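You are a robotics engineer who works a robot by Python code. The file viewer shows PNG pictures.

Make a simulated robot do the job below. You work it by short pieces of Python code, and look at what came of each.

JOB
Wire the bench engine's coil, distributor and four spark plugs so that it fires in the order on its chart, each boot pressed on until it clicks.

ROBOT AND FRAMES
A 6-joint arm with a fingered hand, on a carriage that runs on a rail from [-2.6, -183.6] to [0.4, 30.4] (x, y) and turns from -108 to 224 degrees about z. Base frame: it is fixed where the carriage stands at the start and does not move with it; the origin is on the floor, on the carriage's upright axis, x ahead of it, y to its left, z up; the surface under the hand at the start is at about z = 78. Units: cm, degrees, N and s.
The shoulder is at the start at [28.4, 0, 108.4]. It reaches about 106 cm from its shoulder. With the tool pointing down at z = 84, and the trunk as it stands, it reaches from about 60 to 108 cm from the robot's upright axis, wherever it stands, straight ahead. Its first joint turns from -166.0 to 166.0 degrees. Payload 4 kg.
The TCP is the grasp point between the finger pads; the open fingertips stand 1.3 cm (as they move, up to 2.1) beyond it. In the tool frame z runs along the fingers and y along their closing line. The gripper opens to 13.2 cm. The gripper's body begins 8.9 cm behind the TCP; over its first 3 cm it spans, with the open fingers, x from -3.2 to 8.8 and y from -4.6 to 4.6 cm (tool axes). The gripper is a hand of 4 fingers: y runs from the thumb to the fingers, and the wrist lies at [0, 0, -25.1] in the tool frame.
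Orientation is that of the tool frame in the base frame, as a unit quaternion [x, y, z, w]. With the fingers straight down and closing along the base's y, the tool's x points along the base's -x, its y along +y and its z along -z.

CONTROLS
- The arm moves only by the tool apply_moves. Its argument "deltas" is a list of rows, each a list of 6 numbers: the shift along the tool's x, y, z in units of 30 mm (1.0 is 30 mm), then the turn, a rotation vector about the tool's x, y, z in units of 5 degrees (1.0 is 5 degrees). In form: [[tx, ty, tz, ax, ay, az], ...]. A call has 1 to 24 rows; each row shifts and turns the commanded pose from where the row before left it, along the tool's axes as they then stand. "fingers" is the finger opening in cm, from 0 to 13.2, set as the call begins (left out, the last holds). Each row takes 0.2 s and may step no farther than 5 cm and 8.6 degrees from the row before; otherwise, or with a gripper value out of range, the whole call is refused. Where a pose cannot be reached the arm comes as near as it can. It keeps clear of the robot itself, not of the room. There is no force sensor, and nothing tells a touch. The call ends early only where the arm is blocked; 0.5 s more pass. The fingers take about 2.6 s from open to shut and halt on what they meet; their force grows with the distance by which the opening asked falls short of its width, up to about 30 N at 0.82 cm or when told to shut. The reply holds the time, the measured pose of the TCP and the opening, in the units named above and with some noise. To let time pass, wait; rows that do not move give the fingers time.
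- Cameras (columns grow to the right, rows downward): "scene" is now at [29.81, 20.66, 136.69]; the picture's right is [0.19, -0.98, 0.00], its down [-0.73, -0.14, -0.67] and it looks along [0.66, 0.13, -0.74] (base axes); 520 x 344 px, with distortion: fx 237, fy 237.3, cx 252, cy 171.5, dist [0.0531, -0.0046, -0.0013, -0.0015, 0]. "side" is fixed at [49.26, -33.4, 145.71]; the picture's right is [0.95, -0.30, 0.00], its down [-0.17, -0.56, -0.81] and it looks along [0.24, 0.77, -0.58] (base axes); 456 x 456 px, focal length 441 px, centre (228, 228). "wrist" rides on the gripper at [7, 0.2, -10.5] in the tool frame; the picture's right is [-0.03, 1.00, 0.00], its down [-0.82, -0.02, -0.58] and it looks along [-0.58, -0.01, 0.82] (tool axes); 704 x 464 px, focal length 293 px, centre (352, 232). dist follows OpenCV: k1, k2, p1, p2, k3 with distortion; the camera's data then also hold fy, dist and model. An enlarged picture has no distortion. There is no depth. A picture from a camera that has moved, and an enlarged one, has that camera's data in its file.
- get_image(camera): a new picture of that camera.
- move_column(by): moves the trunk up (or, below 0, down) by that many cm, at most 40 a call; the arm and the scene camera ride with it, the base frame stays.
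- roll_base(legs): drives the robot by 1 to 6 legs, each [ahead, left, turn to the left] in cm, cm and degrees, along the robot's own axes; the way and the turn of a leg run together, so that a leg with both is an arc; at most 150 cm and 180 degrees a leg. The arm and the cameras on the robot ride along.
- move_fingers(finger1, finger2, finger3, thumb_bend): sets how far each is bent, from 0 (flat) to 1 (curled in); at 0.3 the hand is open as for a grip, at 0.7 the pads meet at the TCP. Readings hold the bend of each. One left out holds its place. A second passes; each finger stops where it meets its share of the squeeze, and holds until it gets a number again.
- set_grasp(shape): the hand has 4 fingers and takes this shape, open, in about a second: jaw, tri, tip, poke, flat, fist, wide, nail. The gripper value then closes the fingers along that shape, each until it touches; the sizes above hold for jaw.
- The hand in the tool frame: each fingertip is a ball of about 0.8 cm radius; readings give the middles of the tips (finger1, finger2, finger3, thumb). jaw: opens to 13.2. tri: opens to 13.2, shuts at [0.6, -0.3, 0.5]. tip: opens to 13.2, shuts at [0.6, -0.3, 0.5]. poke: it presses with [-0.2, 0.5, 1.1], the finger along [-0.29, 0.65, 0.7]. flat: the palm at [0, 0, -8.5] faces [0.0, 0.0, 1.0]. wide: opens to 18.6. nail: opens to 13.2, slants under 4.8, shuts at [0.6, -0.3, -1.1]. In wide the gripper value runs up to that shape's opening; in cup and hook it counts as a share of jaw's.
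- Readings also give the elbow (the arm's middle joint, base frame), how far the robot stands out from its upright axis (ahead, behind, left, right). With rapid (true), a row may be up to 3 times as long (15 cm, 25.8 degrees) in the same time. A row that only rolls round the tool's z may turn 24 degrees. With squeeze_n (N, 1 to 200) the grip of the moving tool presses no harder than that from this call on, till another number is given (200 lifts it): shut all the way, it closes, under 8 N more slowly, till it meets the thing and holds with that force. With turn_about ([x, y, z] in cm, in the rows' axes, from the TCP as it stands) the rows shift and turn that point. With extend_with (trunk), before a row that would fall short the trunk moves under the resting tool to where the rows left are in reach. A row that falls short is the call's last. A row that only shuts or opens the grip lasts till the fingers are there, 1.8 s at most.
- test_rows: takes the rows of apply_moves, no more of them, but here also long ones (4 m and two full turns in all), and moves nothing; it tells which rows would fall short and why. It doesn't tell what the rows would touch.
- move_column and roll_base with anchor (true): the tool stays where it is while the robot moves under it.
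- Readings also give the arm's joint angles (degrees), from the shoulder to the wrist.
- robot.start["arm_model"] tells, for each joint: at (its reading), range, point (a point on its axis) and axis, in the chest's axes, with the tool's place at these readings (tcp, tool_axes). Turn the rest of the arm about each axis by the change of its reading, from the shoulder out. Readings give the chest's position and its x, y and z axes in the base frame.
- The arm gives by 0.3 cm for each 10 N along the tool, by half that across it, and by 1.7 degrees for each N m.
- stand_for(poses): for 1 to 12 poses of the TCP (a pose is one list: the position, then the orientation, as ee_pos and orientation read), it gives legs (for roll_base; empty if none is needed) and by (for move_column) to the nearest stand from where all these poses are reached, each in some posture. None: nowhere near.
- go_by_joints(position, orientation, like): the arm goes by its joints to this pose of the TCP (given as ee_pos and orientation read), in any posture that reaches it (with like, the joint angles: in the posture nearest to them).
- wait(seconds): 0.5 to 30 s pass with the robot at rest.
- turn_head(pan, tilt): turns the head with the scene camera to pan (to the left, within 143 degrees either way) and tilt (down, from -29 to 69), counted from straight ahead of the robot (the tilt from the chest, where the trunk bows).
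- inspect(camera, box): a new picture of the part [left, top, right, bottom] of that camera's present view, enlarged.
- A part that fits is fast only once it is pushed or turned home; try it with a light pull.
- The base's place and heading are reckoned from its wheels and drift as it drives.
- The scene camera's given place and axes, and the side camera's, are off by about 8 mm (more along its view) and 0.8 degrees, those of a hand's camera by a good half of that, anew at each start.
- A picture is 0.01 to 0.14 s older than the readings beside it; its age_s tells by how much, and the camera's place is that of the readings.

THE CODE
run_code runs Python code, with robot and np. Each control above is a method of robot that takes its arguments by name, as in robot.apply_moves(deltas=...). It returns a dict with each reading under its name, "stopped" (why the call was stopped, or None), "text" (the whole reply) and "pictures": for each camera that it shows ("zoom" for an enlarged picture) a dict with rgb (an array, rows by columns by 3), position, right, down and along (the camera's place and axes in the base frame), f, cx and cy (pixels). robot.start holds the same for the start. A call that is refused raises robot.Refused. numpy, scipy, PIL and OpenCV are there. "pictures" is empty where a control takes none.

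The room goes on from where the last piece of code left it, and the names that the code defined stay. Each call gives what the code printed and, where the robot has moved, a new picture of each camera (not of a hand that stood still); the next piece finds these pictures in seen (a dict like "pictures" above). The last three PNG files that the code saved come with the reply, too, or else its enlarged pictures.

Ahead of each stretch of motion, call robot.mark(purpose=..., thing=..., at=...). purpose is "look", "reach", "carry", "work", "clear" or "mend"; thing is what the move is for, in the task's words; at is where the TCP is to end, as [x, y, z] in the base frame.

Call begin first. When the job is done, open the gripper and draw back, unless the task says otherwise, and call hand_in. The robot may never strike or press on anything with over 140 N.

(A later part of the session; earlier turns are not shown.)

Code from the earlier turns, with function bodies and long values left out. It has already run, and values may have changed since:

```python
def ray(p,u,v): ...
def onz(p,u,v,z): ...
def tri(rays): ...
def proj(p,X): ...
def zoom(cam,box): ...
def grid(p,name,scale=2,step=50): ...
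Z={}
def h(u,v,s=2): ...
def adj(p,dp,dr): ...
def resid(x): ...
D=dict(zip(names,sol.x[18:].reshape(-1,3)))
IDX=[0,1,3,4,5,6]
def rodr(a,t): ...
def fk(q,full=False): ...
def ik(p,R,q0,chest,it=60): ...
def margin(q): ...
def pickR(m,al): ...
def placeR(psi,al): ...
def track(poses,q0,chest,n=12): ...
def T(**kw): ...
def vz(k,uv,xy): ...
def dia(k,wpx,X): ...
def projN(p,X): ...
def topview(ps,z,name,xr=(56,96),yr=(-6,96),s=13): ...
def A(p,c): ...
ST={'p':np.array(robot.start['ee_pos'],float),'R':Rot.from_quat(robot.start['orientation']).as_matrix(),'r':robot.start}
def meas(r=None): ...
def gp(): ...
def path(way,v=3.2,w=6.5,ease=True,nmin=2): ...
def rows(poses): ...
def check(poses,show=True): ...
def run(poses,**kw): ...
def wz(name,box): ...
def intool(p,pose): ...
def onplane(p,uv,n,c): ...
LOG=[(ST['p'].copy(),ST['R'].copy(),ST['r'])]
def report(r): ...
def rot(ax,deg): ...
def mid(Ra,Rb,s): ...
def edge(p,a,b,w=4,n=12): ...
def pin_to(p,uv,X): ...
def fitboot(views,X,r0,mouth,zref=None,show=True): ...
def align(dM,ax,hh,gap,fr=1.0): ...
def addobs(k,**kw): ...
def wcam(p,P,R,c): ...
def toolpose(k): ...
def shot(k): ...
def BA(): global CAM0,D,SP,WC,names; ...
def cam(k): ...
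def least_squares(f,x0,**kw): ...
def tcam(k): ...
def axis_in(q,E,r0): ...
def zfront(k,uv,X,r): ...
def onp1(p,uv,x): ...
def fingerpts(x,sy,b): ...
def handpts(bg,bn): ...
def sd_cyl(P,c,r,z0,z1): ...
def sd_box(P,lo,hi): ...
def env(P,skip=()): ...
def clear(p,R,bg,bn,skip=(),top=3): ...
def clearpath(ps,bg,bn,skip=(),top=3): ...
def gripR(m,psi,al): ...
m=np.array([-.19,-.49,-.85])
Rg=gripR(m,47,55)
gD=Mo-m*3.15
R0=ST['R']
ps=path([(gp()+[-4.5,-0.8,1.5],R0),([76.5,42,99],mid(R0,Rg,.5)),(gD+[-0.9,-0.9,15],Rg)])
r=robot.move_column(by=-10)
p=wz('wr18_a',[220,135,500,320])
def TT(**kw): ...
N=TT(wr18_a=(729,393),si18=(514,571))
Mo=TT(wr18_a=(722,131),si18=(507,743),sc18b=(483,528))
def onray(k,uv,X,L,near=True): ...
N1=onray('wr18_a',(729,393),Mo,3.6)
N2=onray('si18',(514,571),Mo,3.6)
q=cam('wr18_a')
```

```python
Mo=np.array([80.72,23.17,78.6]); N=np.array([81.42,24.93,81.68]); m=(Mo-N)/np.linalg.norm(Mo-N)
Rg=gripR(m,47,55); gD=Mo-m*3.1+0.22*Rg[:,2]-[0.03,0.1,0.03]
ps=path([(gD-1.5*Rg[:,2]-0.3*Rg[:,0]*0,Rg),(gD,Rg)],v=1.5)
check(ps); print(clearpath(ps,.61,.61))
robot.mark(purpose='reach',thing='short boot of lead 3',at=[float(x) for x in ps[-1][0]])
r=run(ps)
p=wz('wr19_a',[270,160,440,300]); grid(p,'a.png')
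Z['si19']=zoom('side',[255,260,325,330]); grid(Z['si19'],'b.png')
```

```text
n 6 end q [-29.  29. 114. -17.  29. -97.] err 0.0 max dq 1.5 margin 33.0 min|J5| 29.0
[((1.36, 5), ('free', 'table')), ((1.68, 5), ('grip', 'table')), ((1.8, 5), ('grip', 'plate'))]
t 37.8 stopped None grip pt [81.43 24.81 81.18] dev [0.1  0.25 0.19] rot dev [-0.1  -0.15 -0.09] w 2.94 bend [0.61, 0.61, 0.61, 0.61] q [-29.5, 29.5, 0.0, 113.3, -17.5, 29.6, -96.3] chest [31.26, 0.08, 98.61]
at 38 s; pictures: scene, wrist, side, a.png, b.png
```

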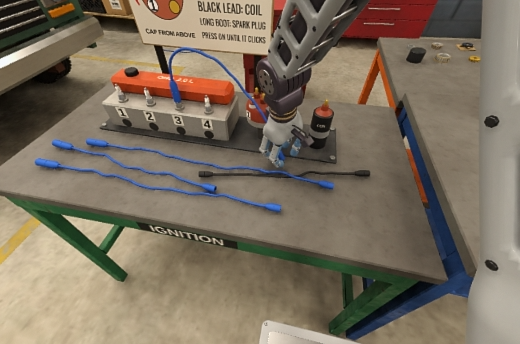

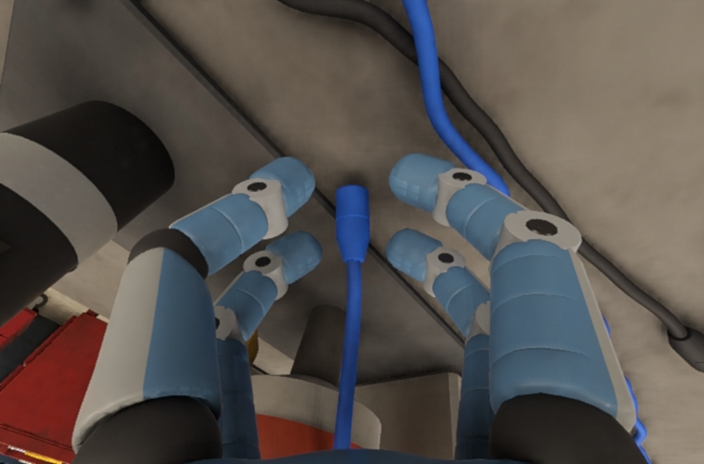

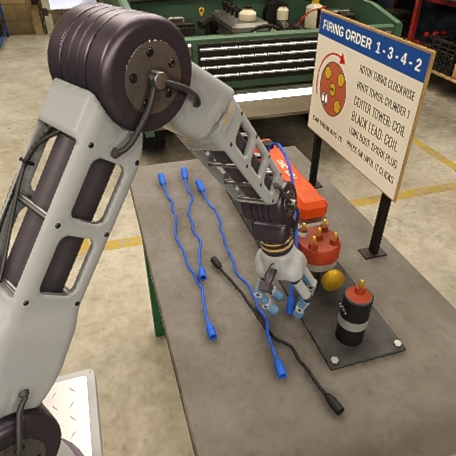

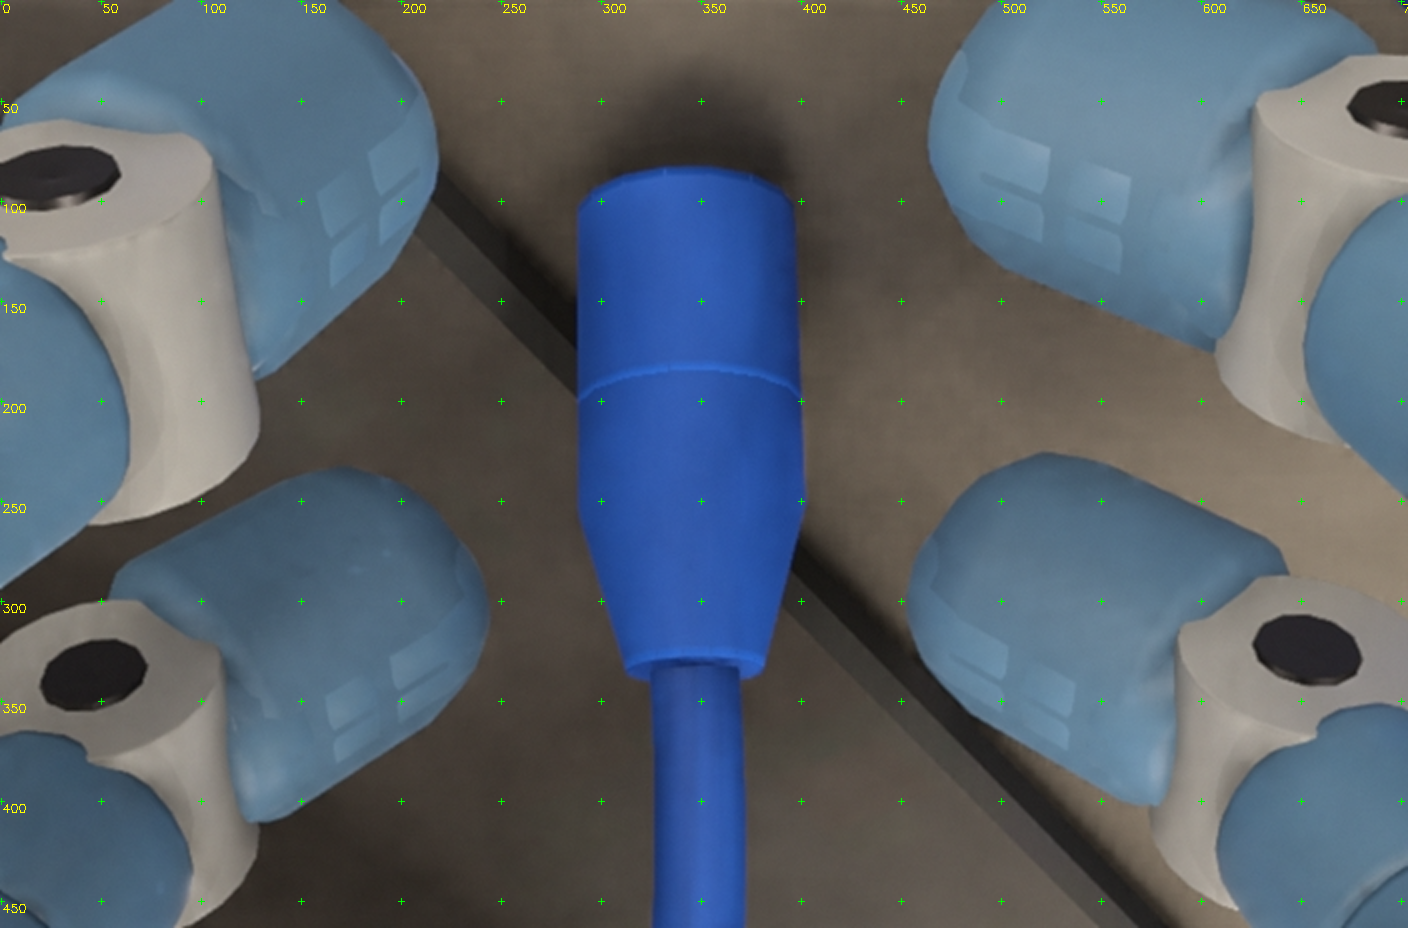

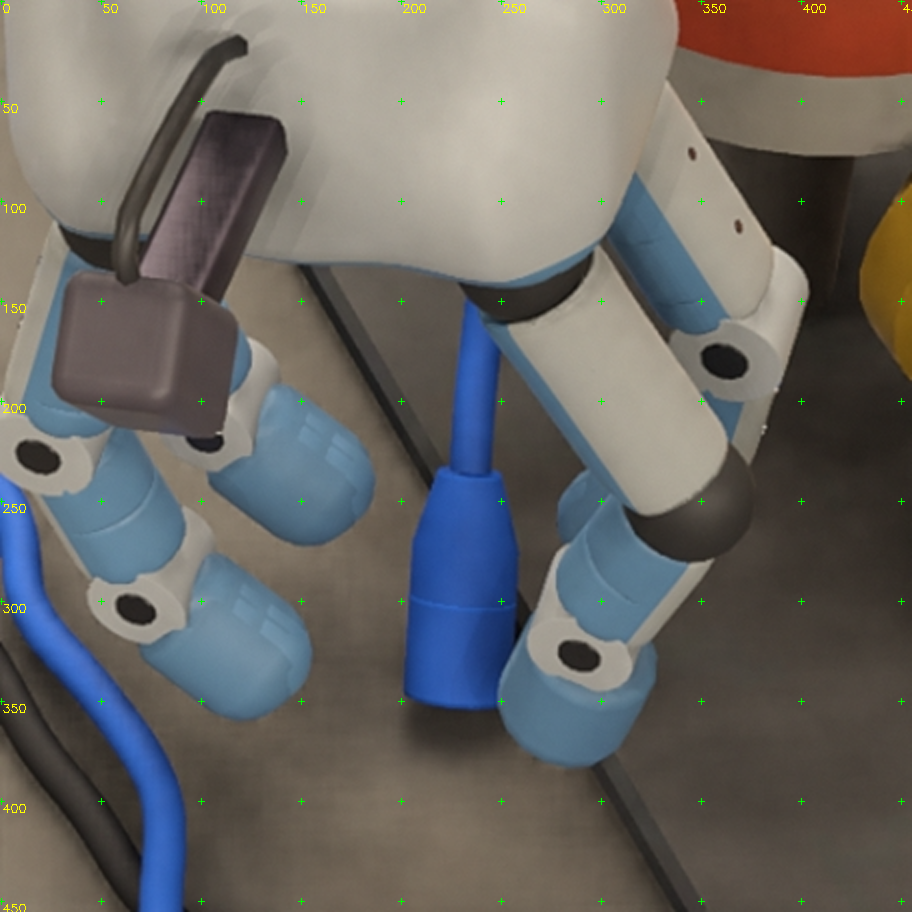

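```python
def width(k,a1,b1,a2,b2):
    p=Z[k]; L=edge(p,a1,b1); R_=edge(p,a2,b2); t=L[-1]-L[0]+R_[-1]-R_[0]; t/=np.linalg.norm(t); n=np.array([t[1],-t[0]])
    return abs((R_.mean(0)-L.mean(0))@n), (L.mean(0)+R_.mean(0))/2
w1,c1=width('wr18_a',(659,150),(660,290),(786,150),(791,290)); w2,c2=width('wr19_a',(578,230),(578,495),(797,230),(805,495))
q1,q2=cam('wr18_a'),cam('wr19_a'); dd=(q2['position']-q1['position'])@q2['along']; ratio=(w2/q2['f'])/(w1/q1['f']); d2=dd/(ratio-1)
print(dd,ratio,d2,'dia',w2/q2['f']*d2)
def boot_in_tool(k,w,c,dia):
    q=tcam(k); o,d=ray(q,*c); return o+d*(dia*q['f']/w)/(d@q['along'])
for dia in (1.65,1.68,1.7):
    X=boot_in_tool('wr19_a',w2,c2,dia); a=np.radians(55); print(dia,X,'beyond tip centre',((X-[-1.8,0,.28])@[-np.sin(a),0,np.cos(a)]).round(2))
P,R=toolpose('wr19_a'); X=R.T@(Mo-3.1*m-P); print('by triangulation',X)
```

```text
4.445252814972996 1.3066129156581823 14.497930739253807 dia 1.6616495987027857
1.65 [-0.53 -0.02  1.85] beyond tip centre -0.14
1.68 [-0.67 -0.02  2.07] beyond tip centre 0.1
1.7 [-0.77 -0.02  2.22] beyond tip centre 0.26
by triangulation [-1.64  0.05  0.46]
at 38 s; pictures: none, as the robot has not moved
```

```python
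r=robot.move_fingers(finger2=0.85,finger3=0.85); report(r); print(r['fingertips'])
p=wz('wr20_a',[270,160,440,300]); grid(p,'a.png')
```

```text
t 38.7 stopped None grip pt [81.41 24.81 81.16] dev [0.08 0.25 0.17] rot dev [-0.1  -0.15 -0.09] w 3.13 bend [0.61, 0.7, 0.69, 0.61] q [-29.5, 29.5, 0.0, 113.3, -17.5, 29.5, -96.2] chest [31.26, 0.08, 98.61]
[[1.82, 2.29, 0.52], [-1.77, 1.13, 0.17], [-1.8, -1.1, 0.17], [1.78, -2.36, 0.7]]
at 39 s; pictures: scene, wrist, side, a.png
```

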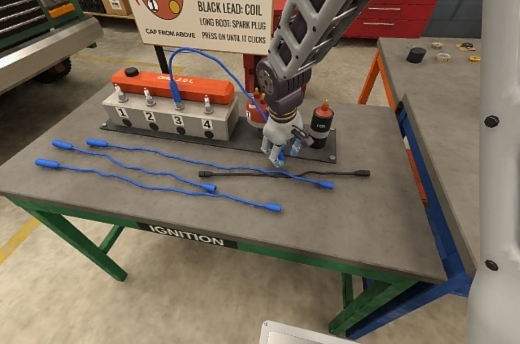

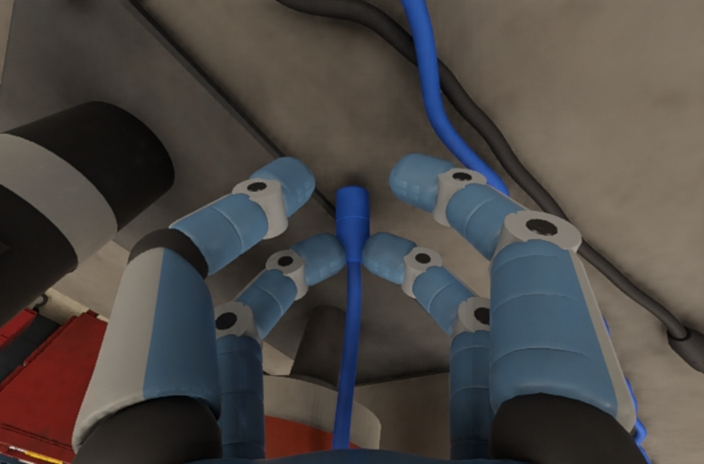

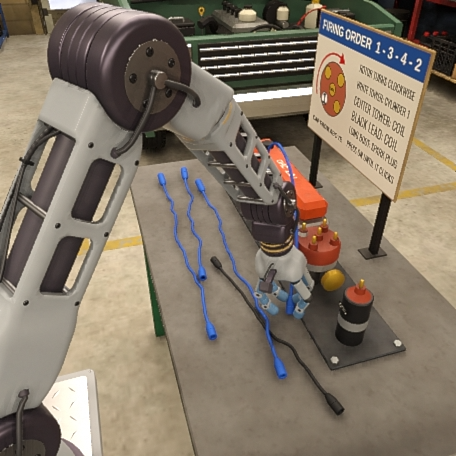

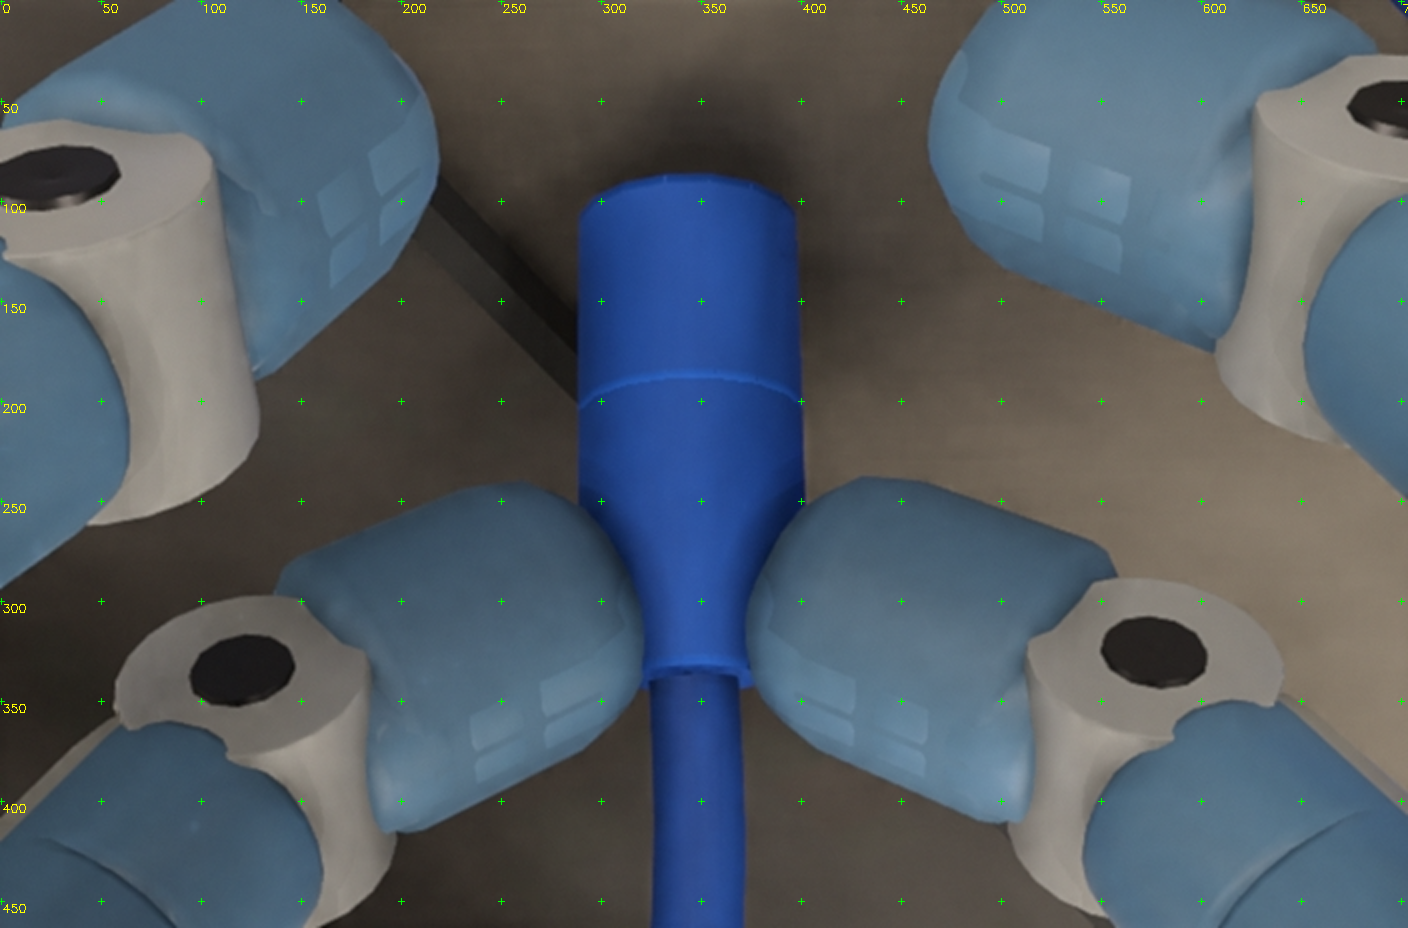

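```python
R3=placeR(45,55); R0=ST['R']; gT=D['T3']+[0,0,1.4+3.2]+0.3*R3[:,2]*0-[0,0.2,0]
ps=path([(gp()+[-0.6,-0.5,3],R0),([80.5,24.5,93],mid(R0,R3,.4)),([85,27.5,98.8],mid(R0,R3,.85)),(gT,R3)],v=2.6)
check(ps); print(clearpath(ps,.7,.61,['T3']))
robot.mark(purpose='carry',thing='short boot of lead 3 to its distributor tower',at=[float(x) for x in ps[-1][0]])
r=run(ps)
r=robot.move_fingers(finger1=0.3,thumb_bend=0.3); report(r); print(r['fingertips'])
p=wz('wr21_a',[250,90,460,290]); grid(p,'a.png')
Z['si21']=zoom('side',[285,185,355,255]); grid(Z['si21'],'b.png')
Z['sc21']=zoom('scene',[225,65,305,125]); grid(Z['sc21'],'c.png')
```

```text
n 14 end q [ -23.   23.  102.   30.   25. -135.] err 0.0 max dq 7.2 margin 30.0 min|J5| 25.0
[((1.7, 13), ('free', 'T4')), ((1.79, 13), ('free', 'T1')), ((2.15, 13), ('free', 'TC'))]
t 42.3 stopped None grip pt [91.59 33.   98.11] dev [-0.26  0.14  0.22] rot dev [ 0.08 -0.23 -0.02] w 3.13 bend [0.61, 0.7, 0.69, 0.61] q [-23.9, 23.0, 0.0, 101.7, 29.4, 24.8, -134.6] chest [31.26, 0.08, 98.61]
t 43.5 stopped None grip pt [91.59 32.99 98.1 ] dev [-0.26  0.13  0.21] rot dev [ 0.08 -0.23 -0.02] w 10.77 bend [0.39, 0.7, 0.69, 0.36] q [-23.8, 23.0, 0.0, 101.7, 29.4, 24.8, -134.6] chest [31.26, 0.08, 98.61]
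[[1.78, 5.84, 0.71], [-1.77, 1.13, 0.17], [-1.8, -1.1, 0.17], [1.8, -6.28, 0.82]]
at 44 s; pictures: scene, wrist, side, a.png, b.png, c.png
```

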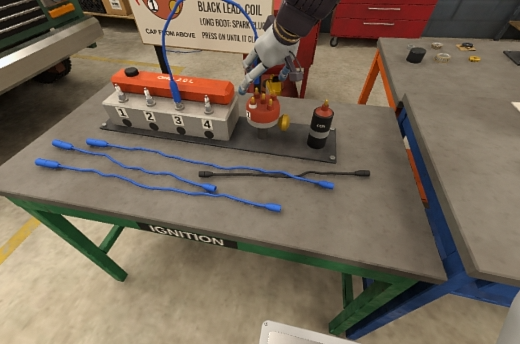

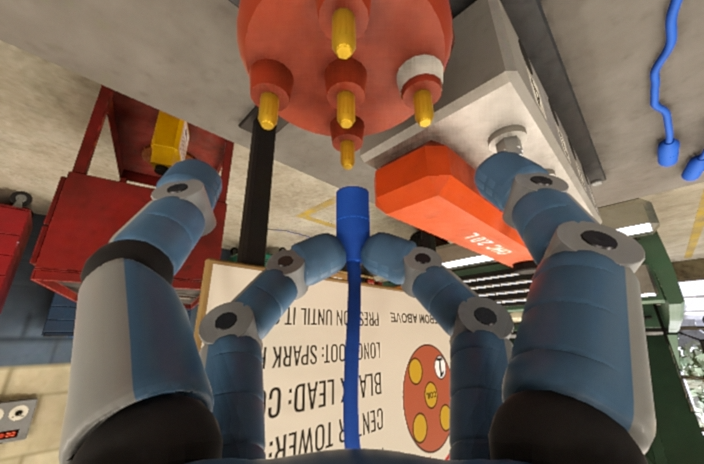

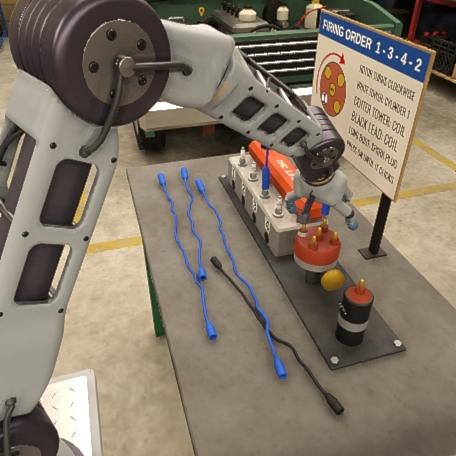

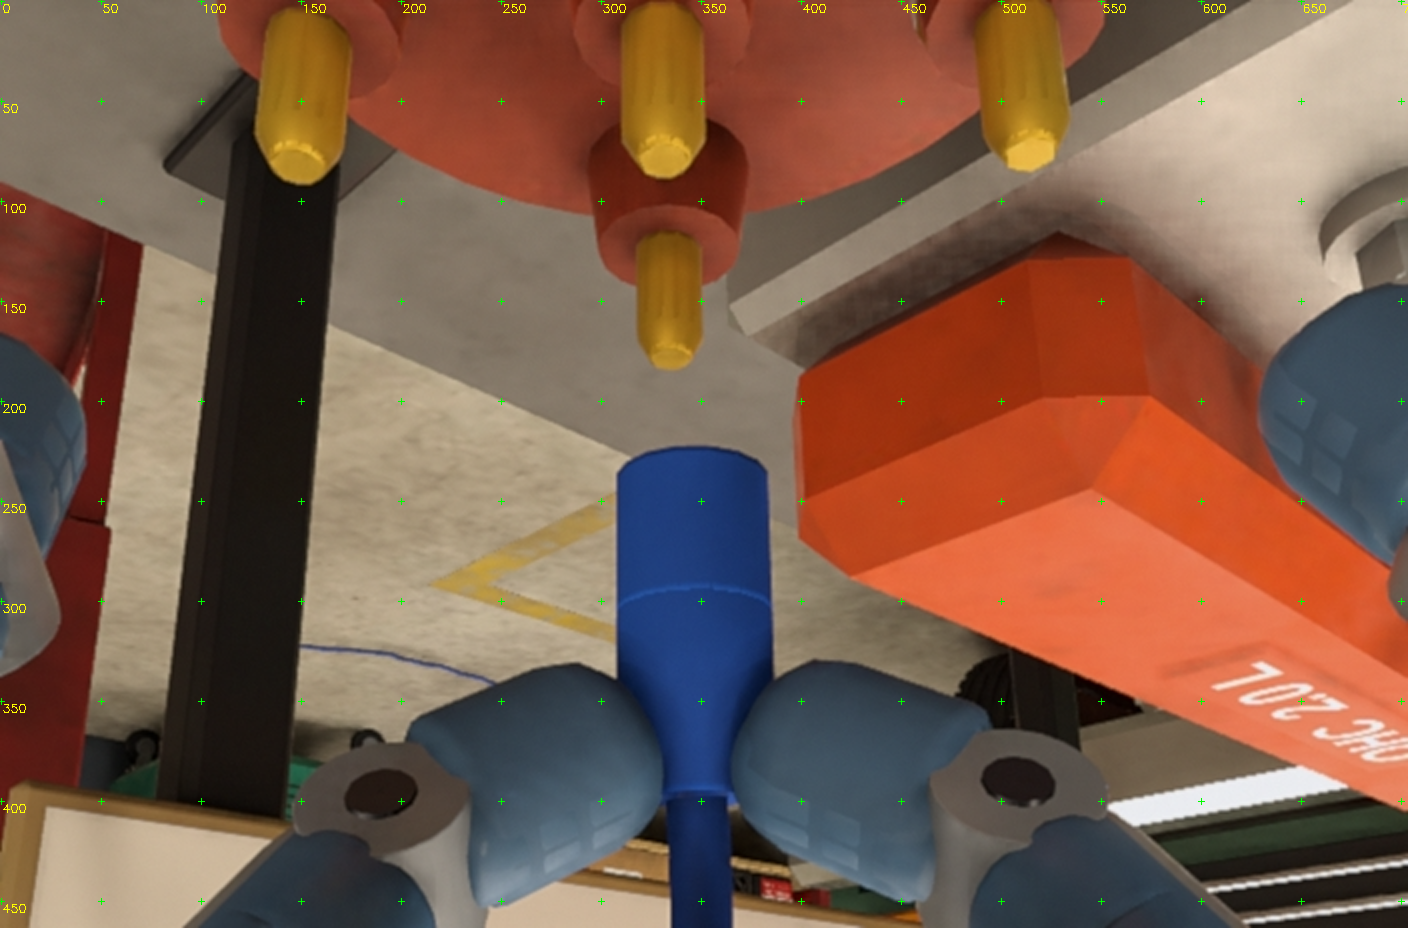

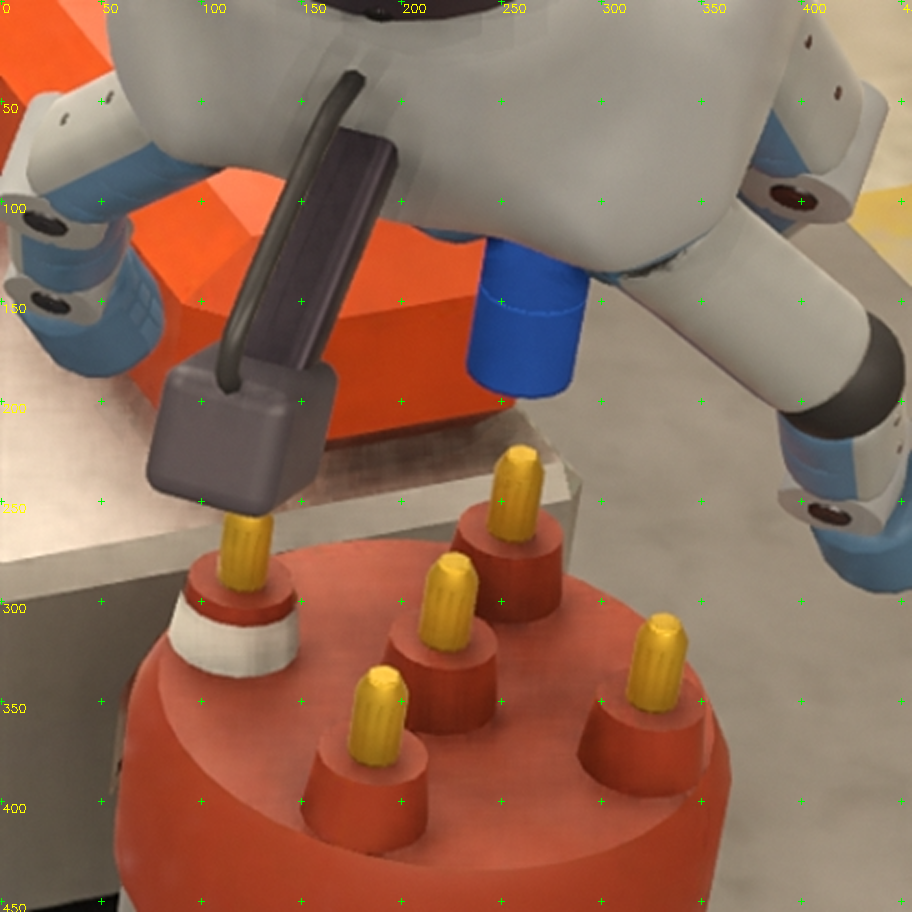

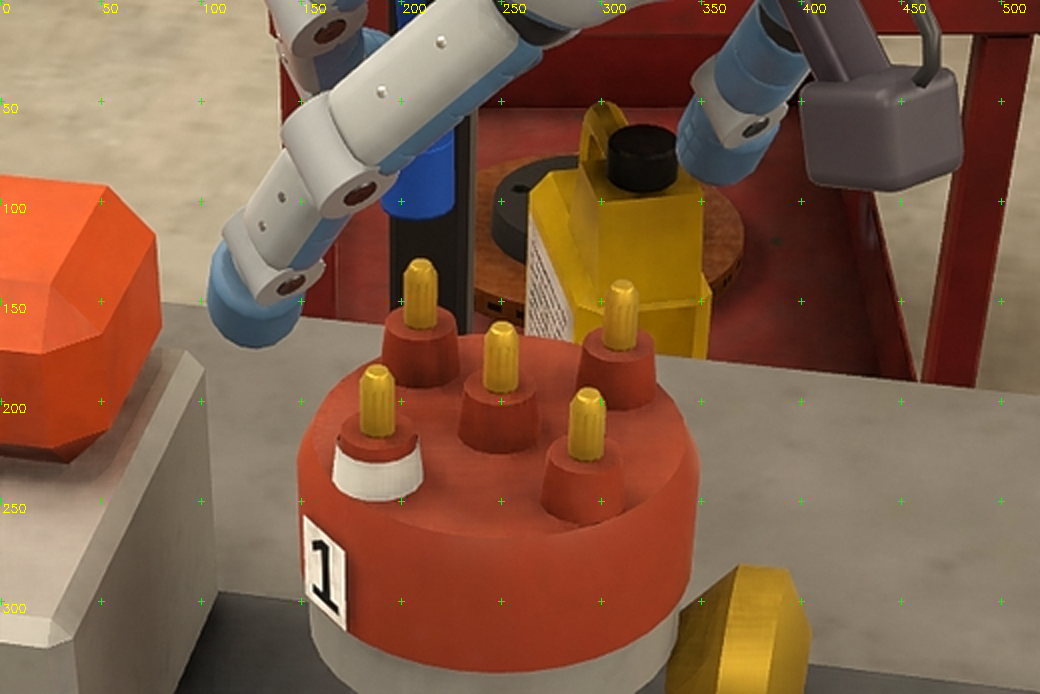

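```python
dM,ax=fitboot([(cam('wr21_a'),(671,356),[((617,490),(617,670),-1),((768,490),(773,660),1)]),
 (cam('si21'),(523,453),[((484,258),(469,360),-1),((587,290),(574,368),1)]),
 (cam('sc21'),(421,264),[((454,140),(454,198),1)])],D['T3'],0.835,(0,(692,473)))
P,R=toolpose('wr21_a'); print('axis at tip centre rel. tool',R.T@(D['T3']+dM+ax*3.2-P))
```

```text
cam shift [-0.03  0.1   0.07]
cam shift [-0.03  0.01 -0.01]
cam shift [0.   0.03 0.02]
rms 0.01 r 0.834 mouth - pin [-0.31  0.02  1.62] tilt (top toward x,y) deg [2.  1.3]
axis at tip centre rel. tool [-1.94  0.06  0.47]
at 44 s; pictures: none, as the robot has not moved
```

```python
g,R=align(dM,ax,3.2,0.45)
ps=path([(g,R)],v=0.5)
robot.mark(purpose='carry',thing='short boot of lead 3 onto its distributor tower',at=[float(x) for x in ps[-1][0]])
r=run(ps)
p=wz('wr22_a',[280,130,430,280]); grid(p,'a.png')
Z['si22']=zoom('side',[295,195,355,255]); grid(Z['si22'],'b.png')
Z['sc22']=zoom('scene',[228,72,288,112]); grid(Z['sc22'],'c.png')
```

```text
t 44.8 stopped None grip pt [92.09 32.82 96.79] dev [0.04 0.05 0.08] rot dev [-0.16 -0.09 -0.05] w 10.75 bend [0.39, 0.7, 0.69, 0.36] q [-23.4, 23.7, 0.0, 103.8, 36.7, 20.8, -142.7] chest [31.27, 0.08, 98.61]
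at 45 s; pictures: scene, wrist, side, a.png, b.png, c.png
```

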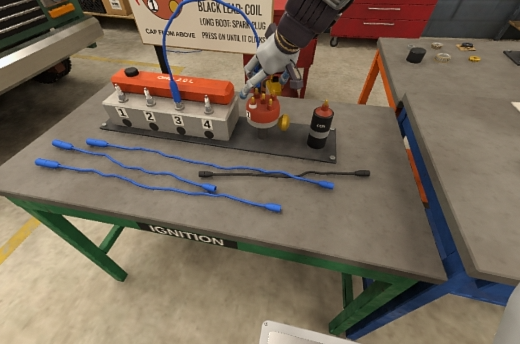

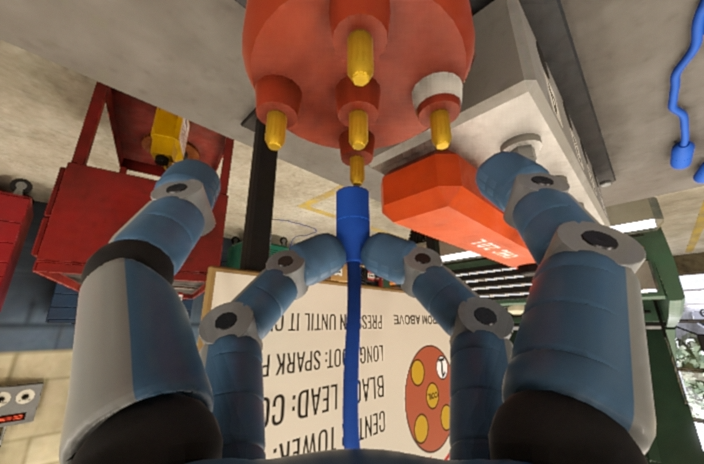

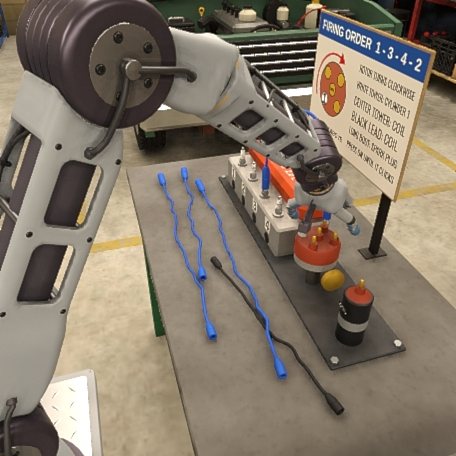

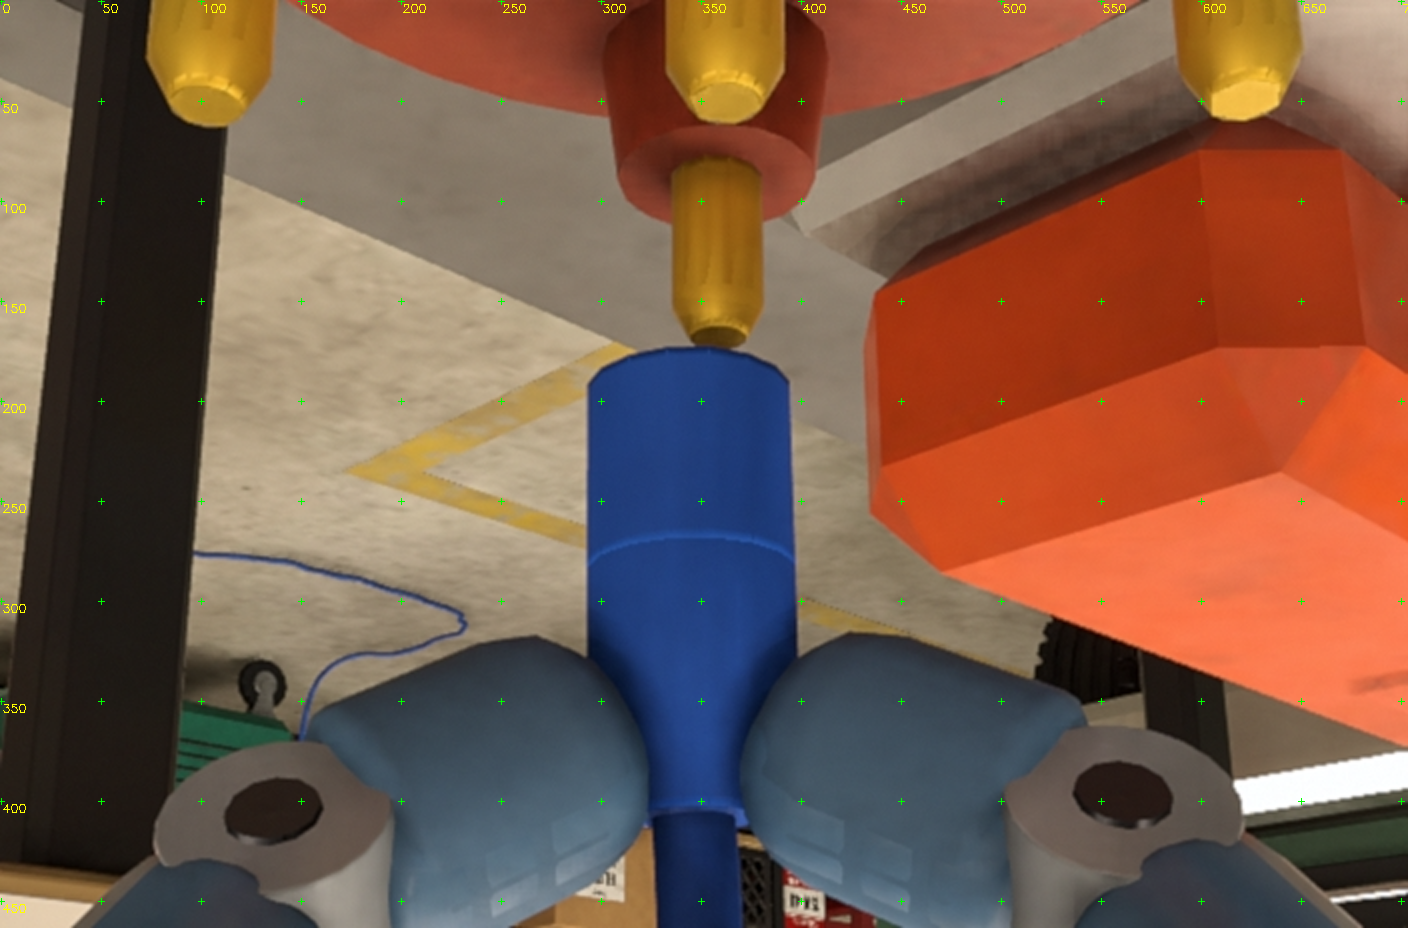

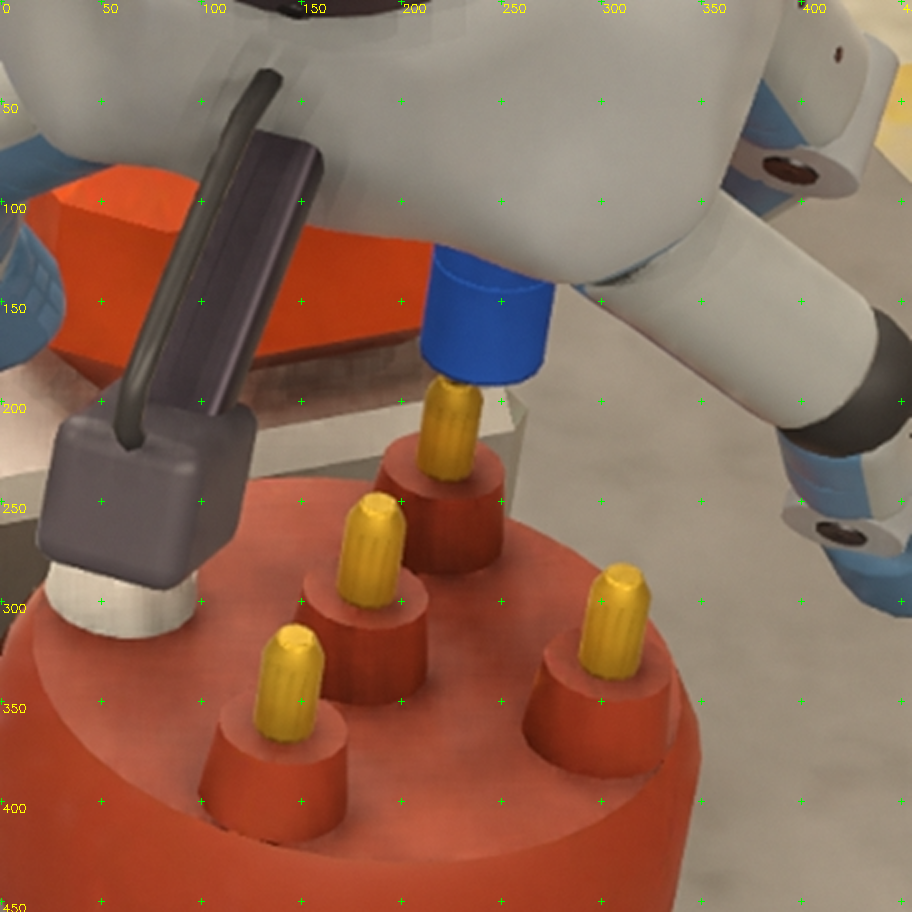

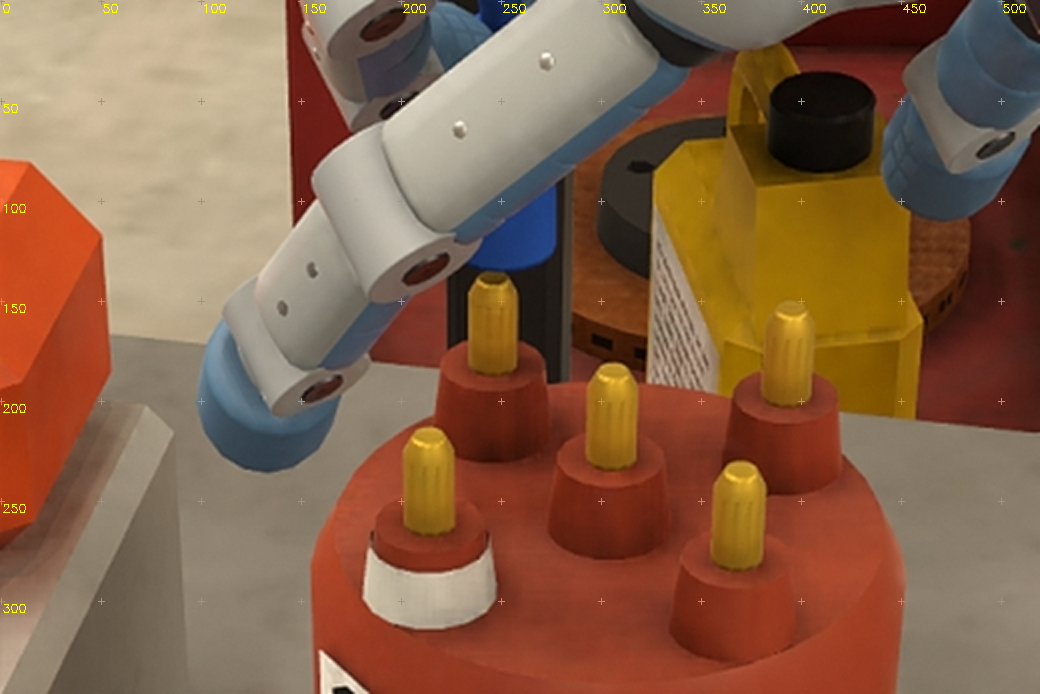

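```python
dM,ax=fitboot([(cam('wr22_a'),(718,338),[((588,400),(588,650),-1),((790,400),(797,640),1)]),
 (cam('si22'),(455,378),[((432,262),(422,340),-1),((553,295),(544,355),1)]),
 (cam('sc22'),(493,279),[((556,200),(556,245),1)])],D['T3'],0.835,(0,(689,388)))
for p_,R_,r_ in LOG[-12:]: print(r_['t'],(meas(r_)[0]-p_).round(2),(fk(np.array(r_['joint angles'])[IDX])[0]+r_['chest position']-p_).round(2))
```

```text
cam shift [-0.06  0.08  0.02]
cam shift [0.01 0.01 0.01]
cam shift [0.02 0.01 0.04]
rms 0.007 r 0.841 mouth - pin [ 0.27 -0.1   0.4 ] tilt (top toward x,y) deg [0.9 1.9]
26.6 [ 0.19  0.12 -0.11] [ 0.05  0.19 -0.02]
27.5 [ 0.13  0.07 -0.1 ] [ 0.17  0.12 -0.1 ]
28.9 [0.12 0.16 1.3 ] [0.09 0.26 1.25]
30.1 [ 0.05  0.12 -0.33] [ 0.02  0.16 -0.27]
31.2 [-0.08 -0.02  0.01] [-0.16  0.11 -0.03]
34.4 [ 0.08 -0.11  0.  ] [0.01 0.05 0.04]
36.2 [0.05 0.2  0.1 ] [0.03 0.23 0.09]
37.8 [0.1  0.25 0.19] [0.06 0.25 0.12]
38.7 [0.08 0.25 0.17] [0.09 0.28 0.13]
42.3 [-0.26  0.14  0.22] [-0.21  0.32  0.17]
43.5 [-0.26  0.13  0.21] [-0.16  0.21  0.17]
44.8 [0.04 0.05 0.08] [0.06 0.14 0.11]
at 45 s; pictures: none, as the robot has not moved
```

```python
ps=path([(gp()+[-0.3,0.1,-0.2],ST['R'])],v=0.25,ease=False)
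r=run(ps)
p=wz('wr23_a',[280,130,430,280]); grid(p,'a.png')
Z['si23']=zoom('side',[295,195,355,255]); grid(Z['si23'],'b.png')
Z['sc23']=zoom('scene',[228,72,288,112]); grid(Z['sc23'],'c.png')
```

```text
t 45.7 stopped None grip pt [91.75 33.05 96.5 ] dev [-0.    0.18 -0.01] rot dev [-0.16 -0.09 -0.05] w 10.75 bend [0.39, 0.7, 0.69, 0.36] q [-23.7, 23.7, 0.0, 104.3, 37.2, 20.3, -143.1] chest [31.27, 0.08, 98.61]
at 46 s; pictures: scene, wrist, side, a.png, b.png, c.png
```

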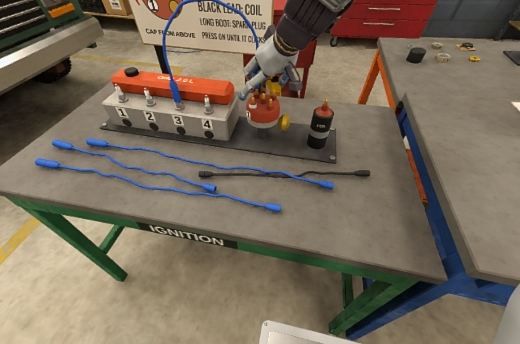

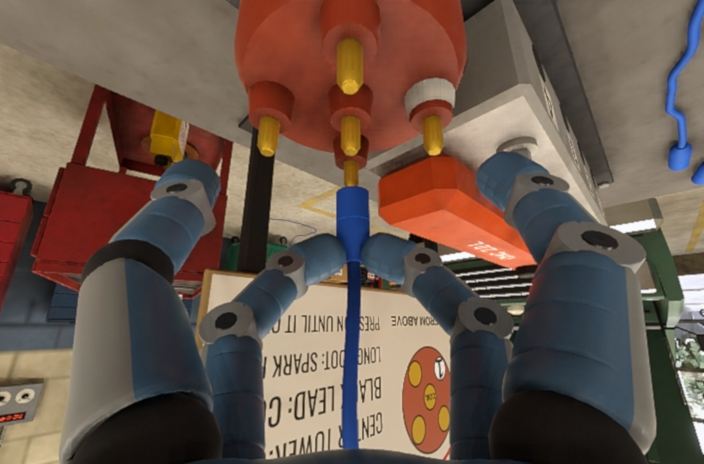

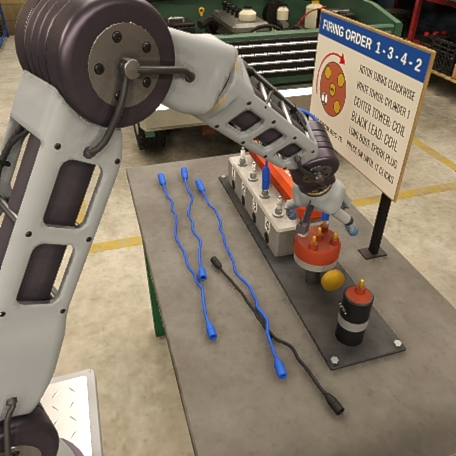

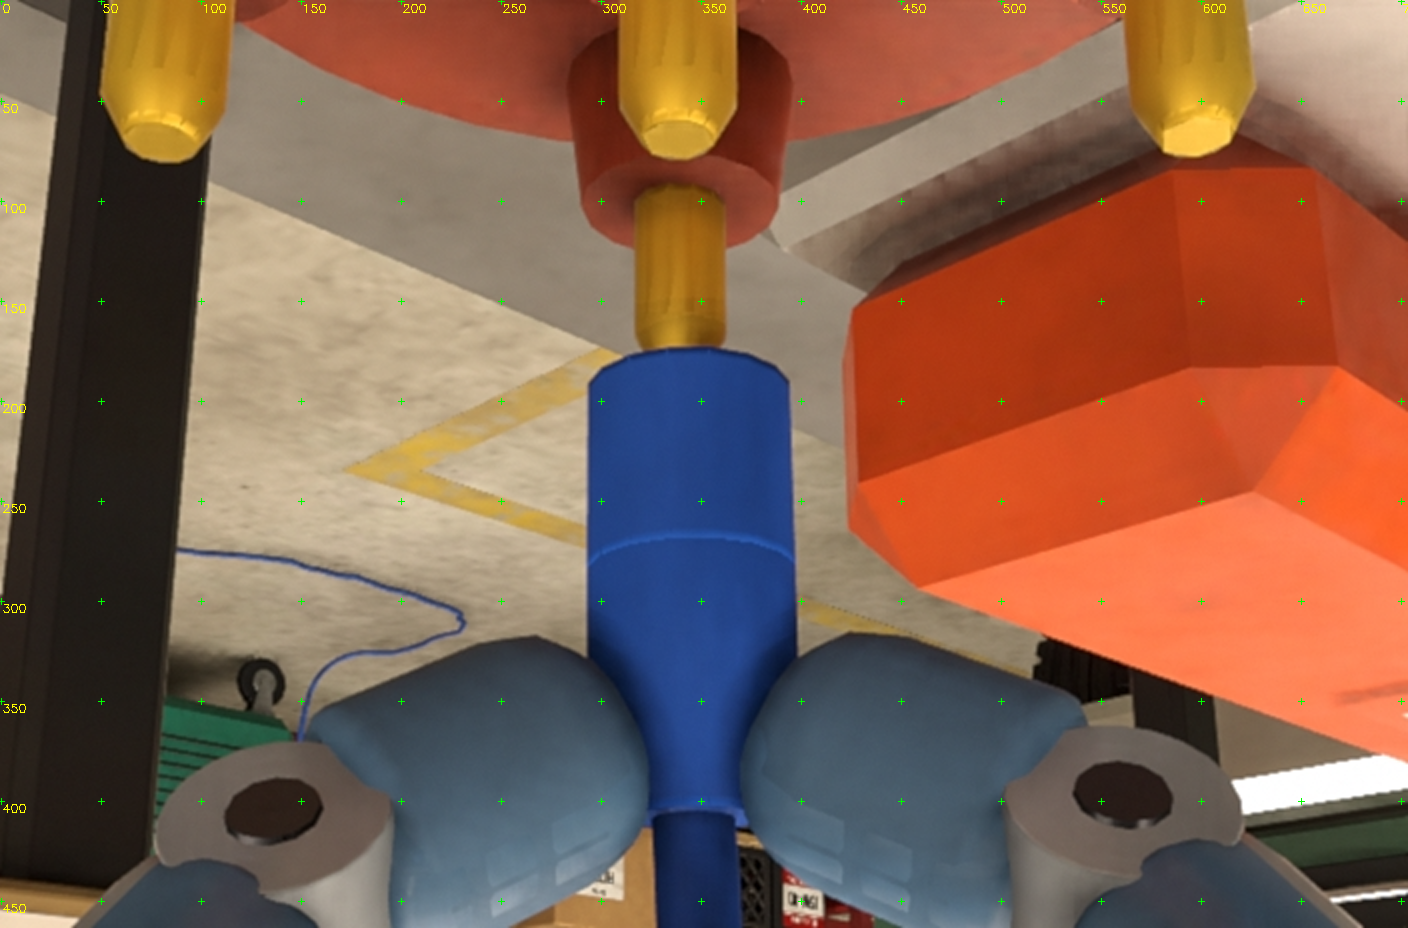

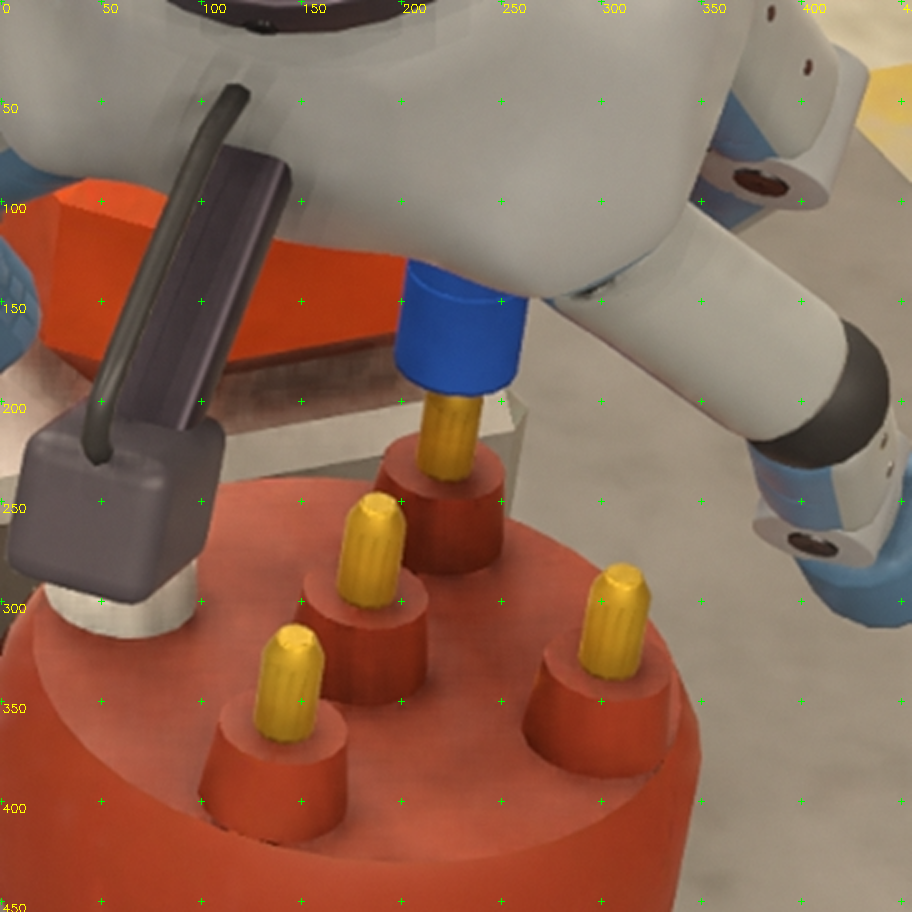

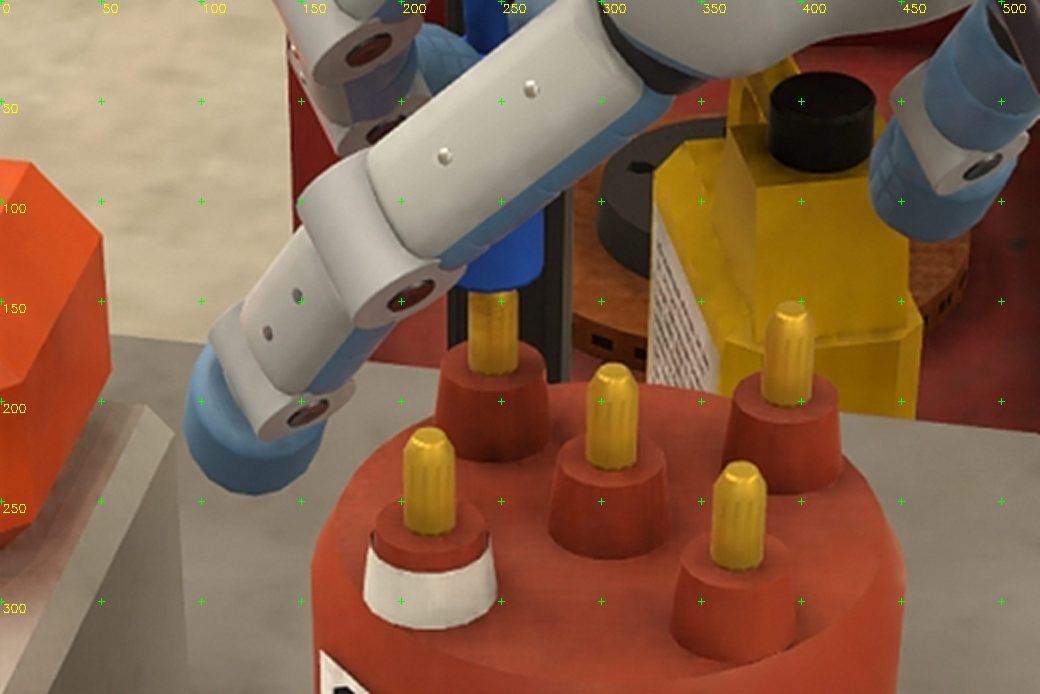

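```python
ps=path([(gp()+[0.03,-0.03,-1.8],ST['R'])],v=0.35,ease=False)
robot.mark(purpose='work',thing='press the short boot of lead 3 onto its tower',at=[float(x) for x in ps[-1][0]])
r=run(ps); print(r['fingertips'])
p=wz('wr24_a',[280,130,430,280]); grid(p,'a.png')
Z['si24']=zoom('side',[295,195,355,255]); grid(Z['si24'],'b.png')
```

```text
t 47.4 stopped None grip pt [91.72 32.93 95.33] dev [-0.06  0.1   0.6 ] rot dev [ 0.23 -0.56 -0.24] w 10.75 bend [0.39, 0.7, 0.7, 0.36] q [-23.6, 24.6, 0.0, 105.5, 42.3, 18.4, -148.3] chest [31.24, 0.07, 98.62]
[[1.78, 5.84, 0.71], [-1.71, 1.08, 0.16], [-1.8, -1.1, 0.17], [1.77, -6.38, 0.8]]
at 47 s; pictures: scene, wrist, side, a.png, b.png
```

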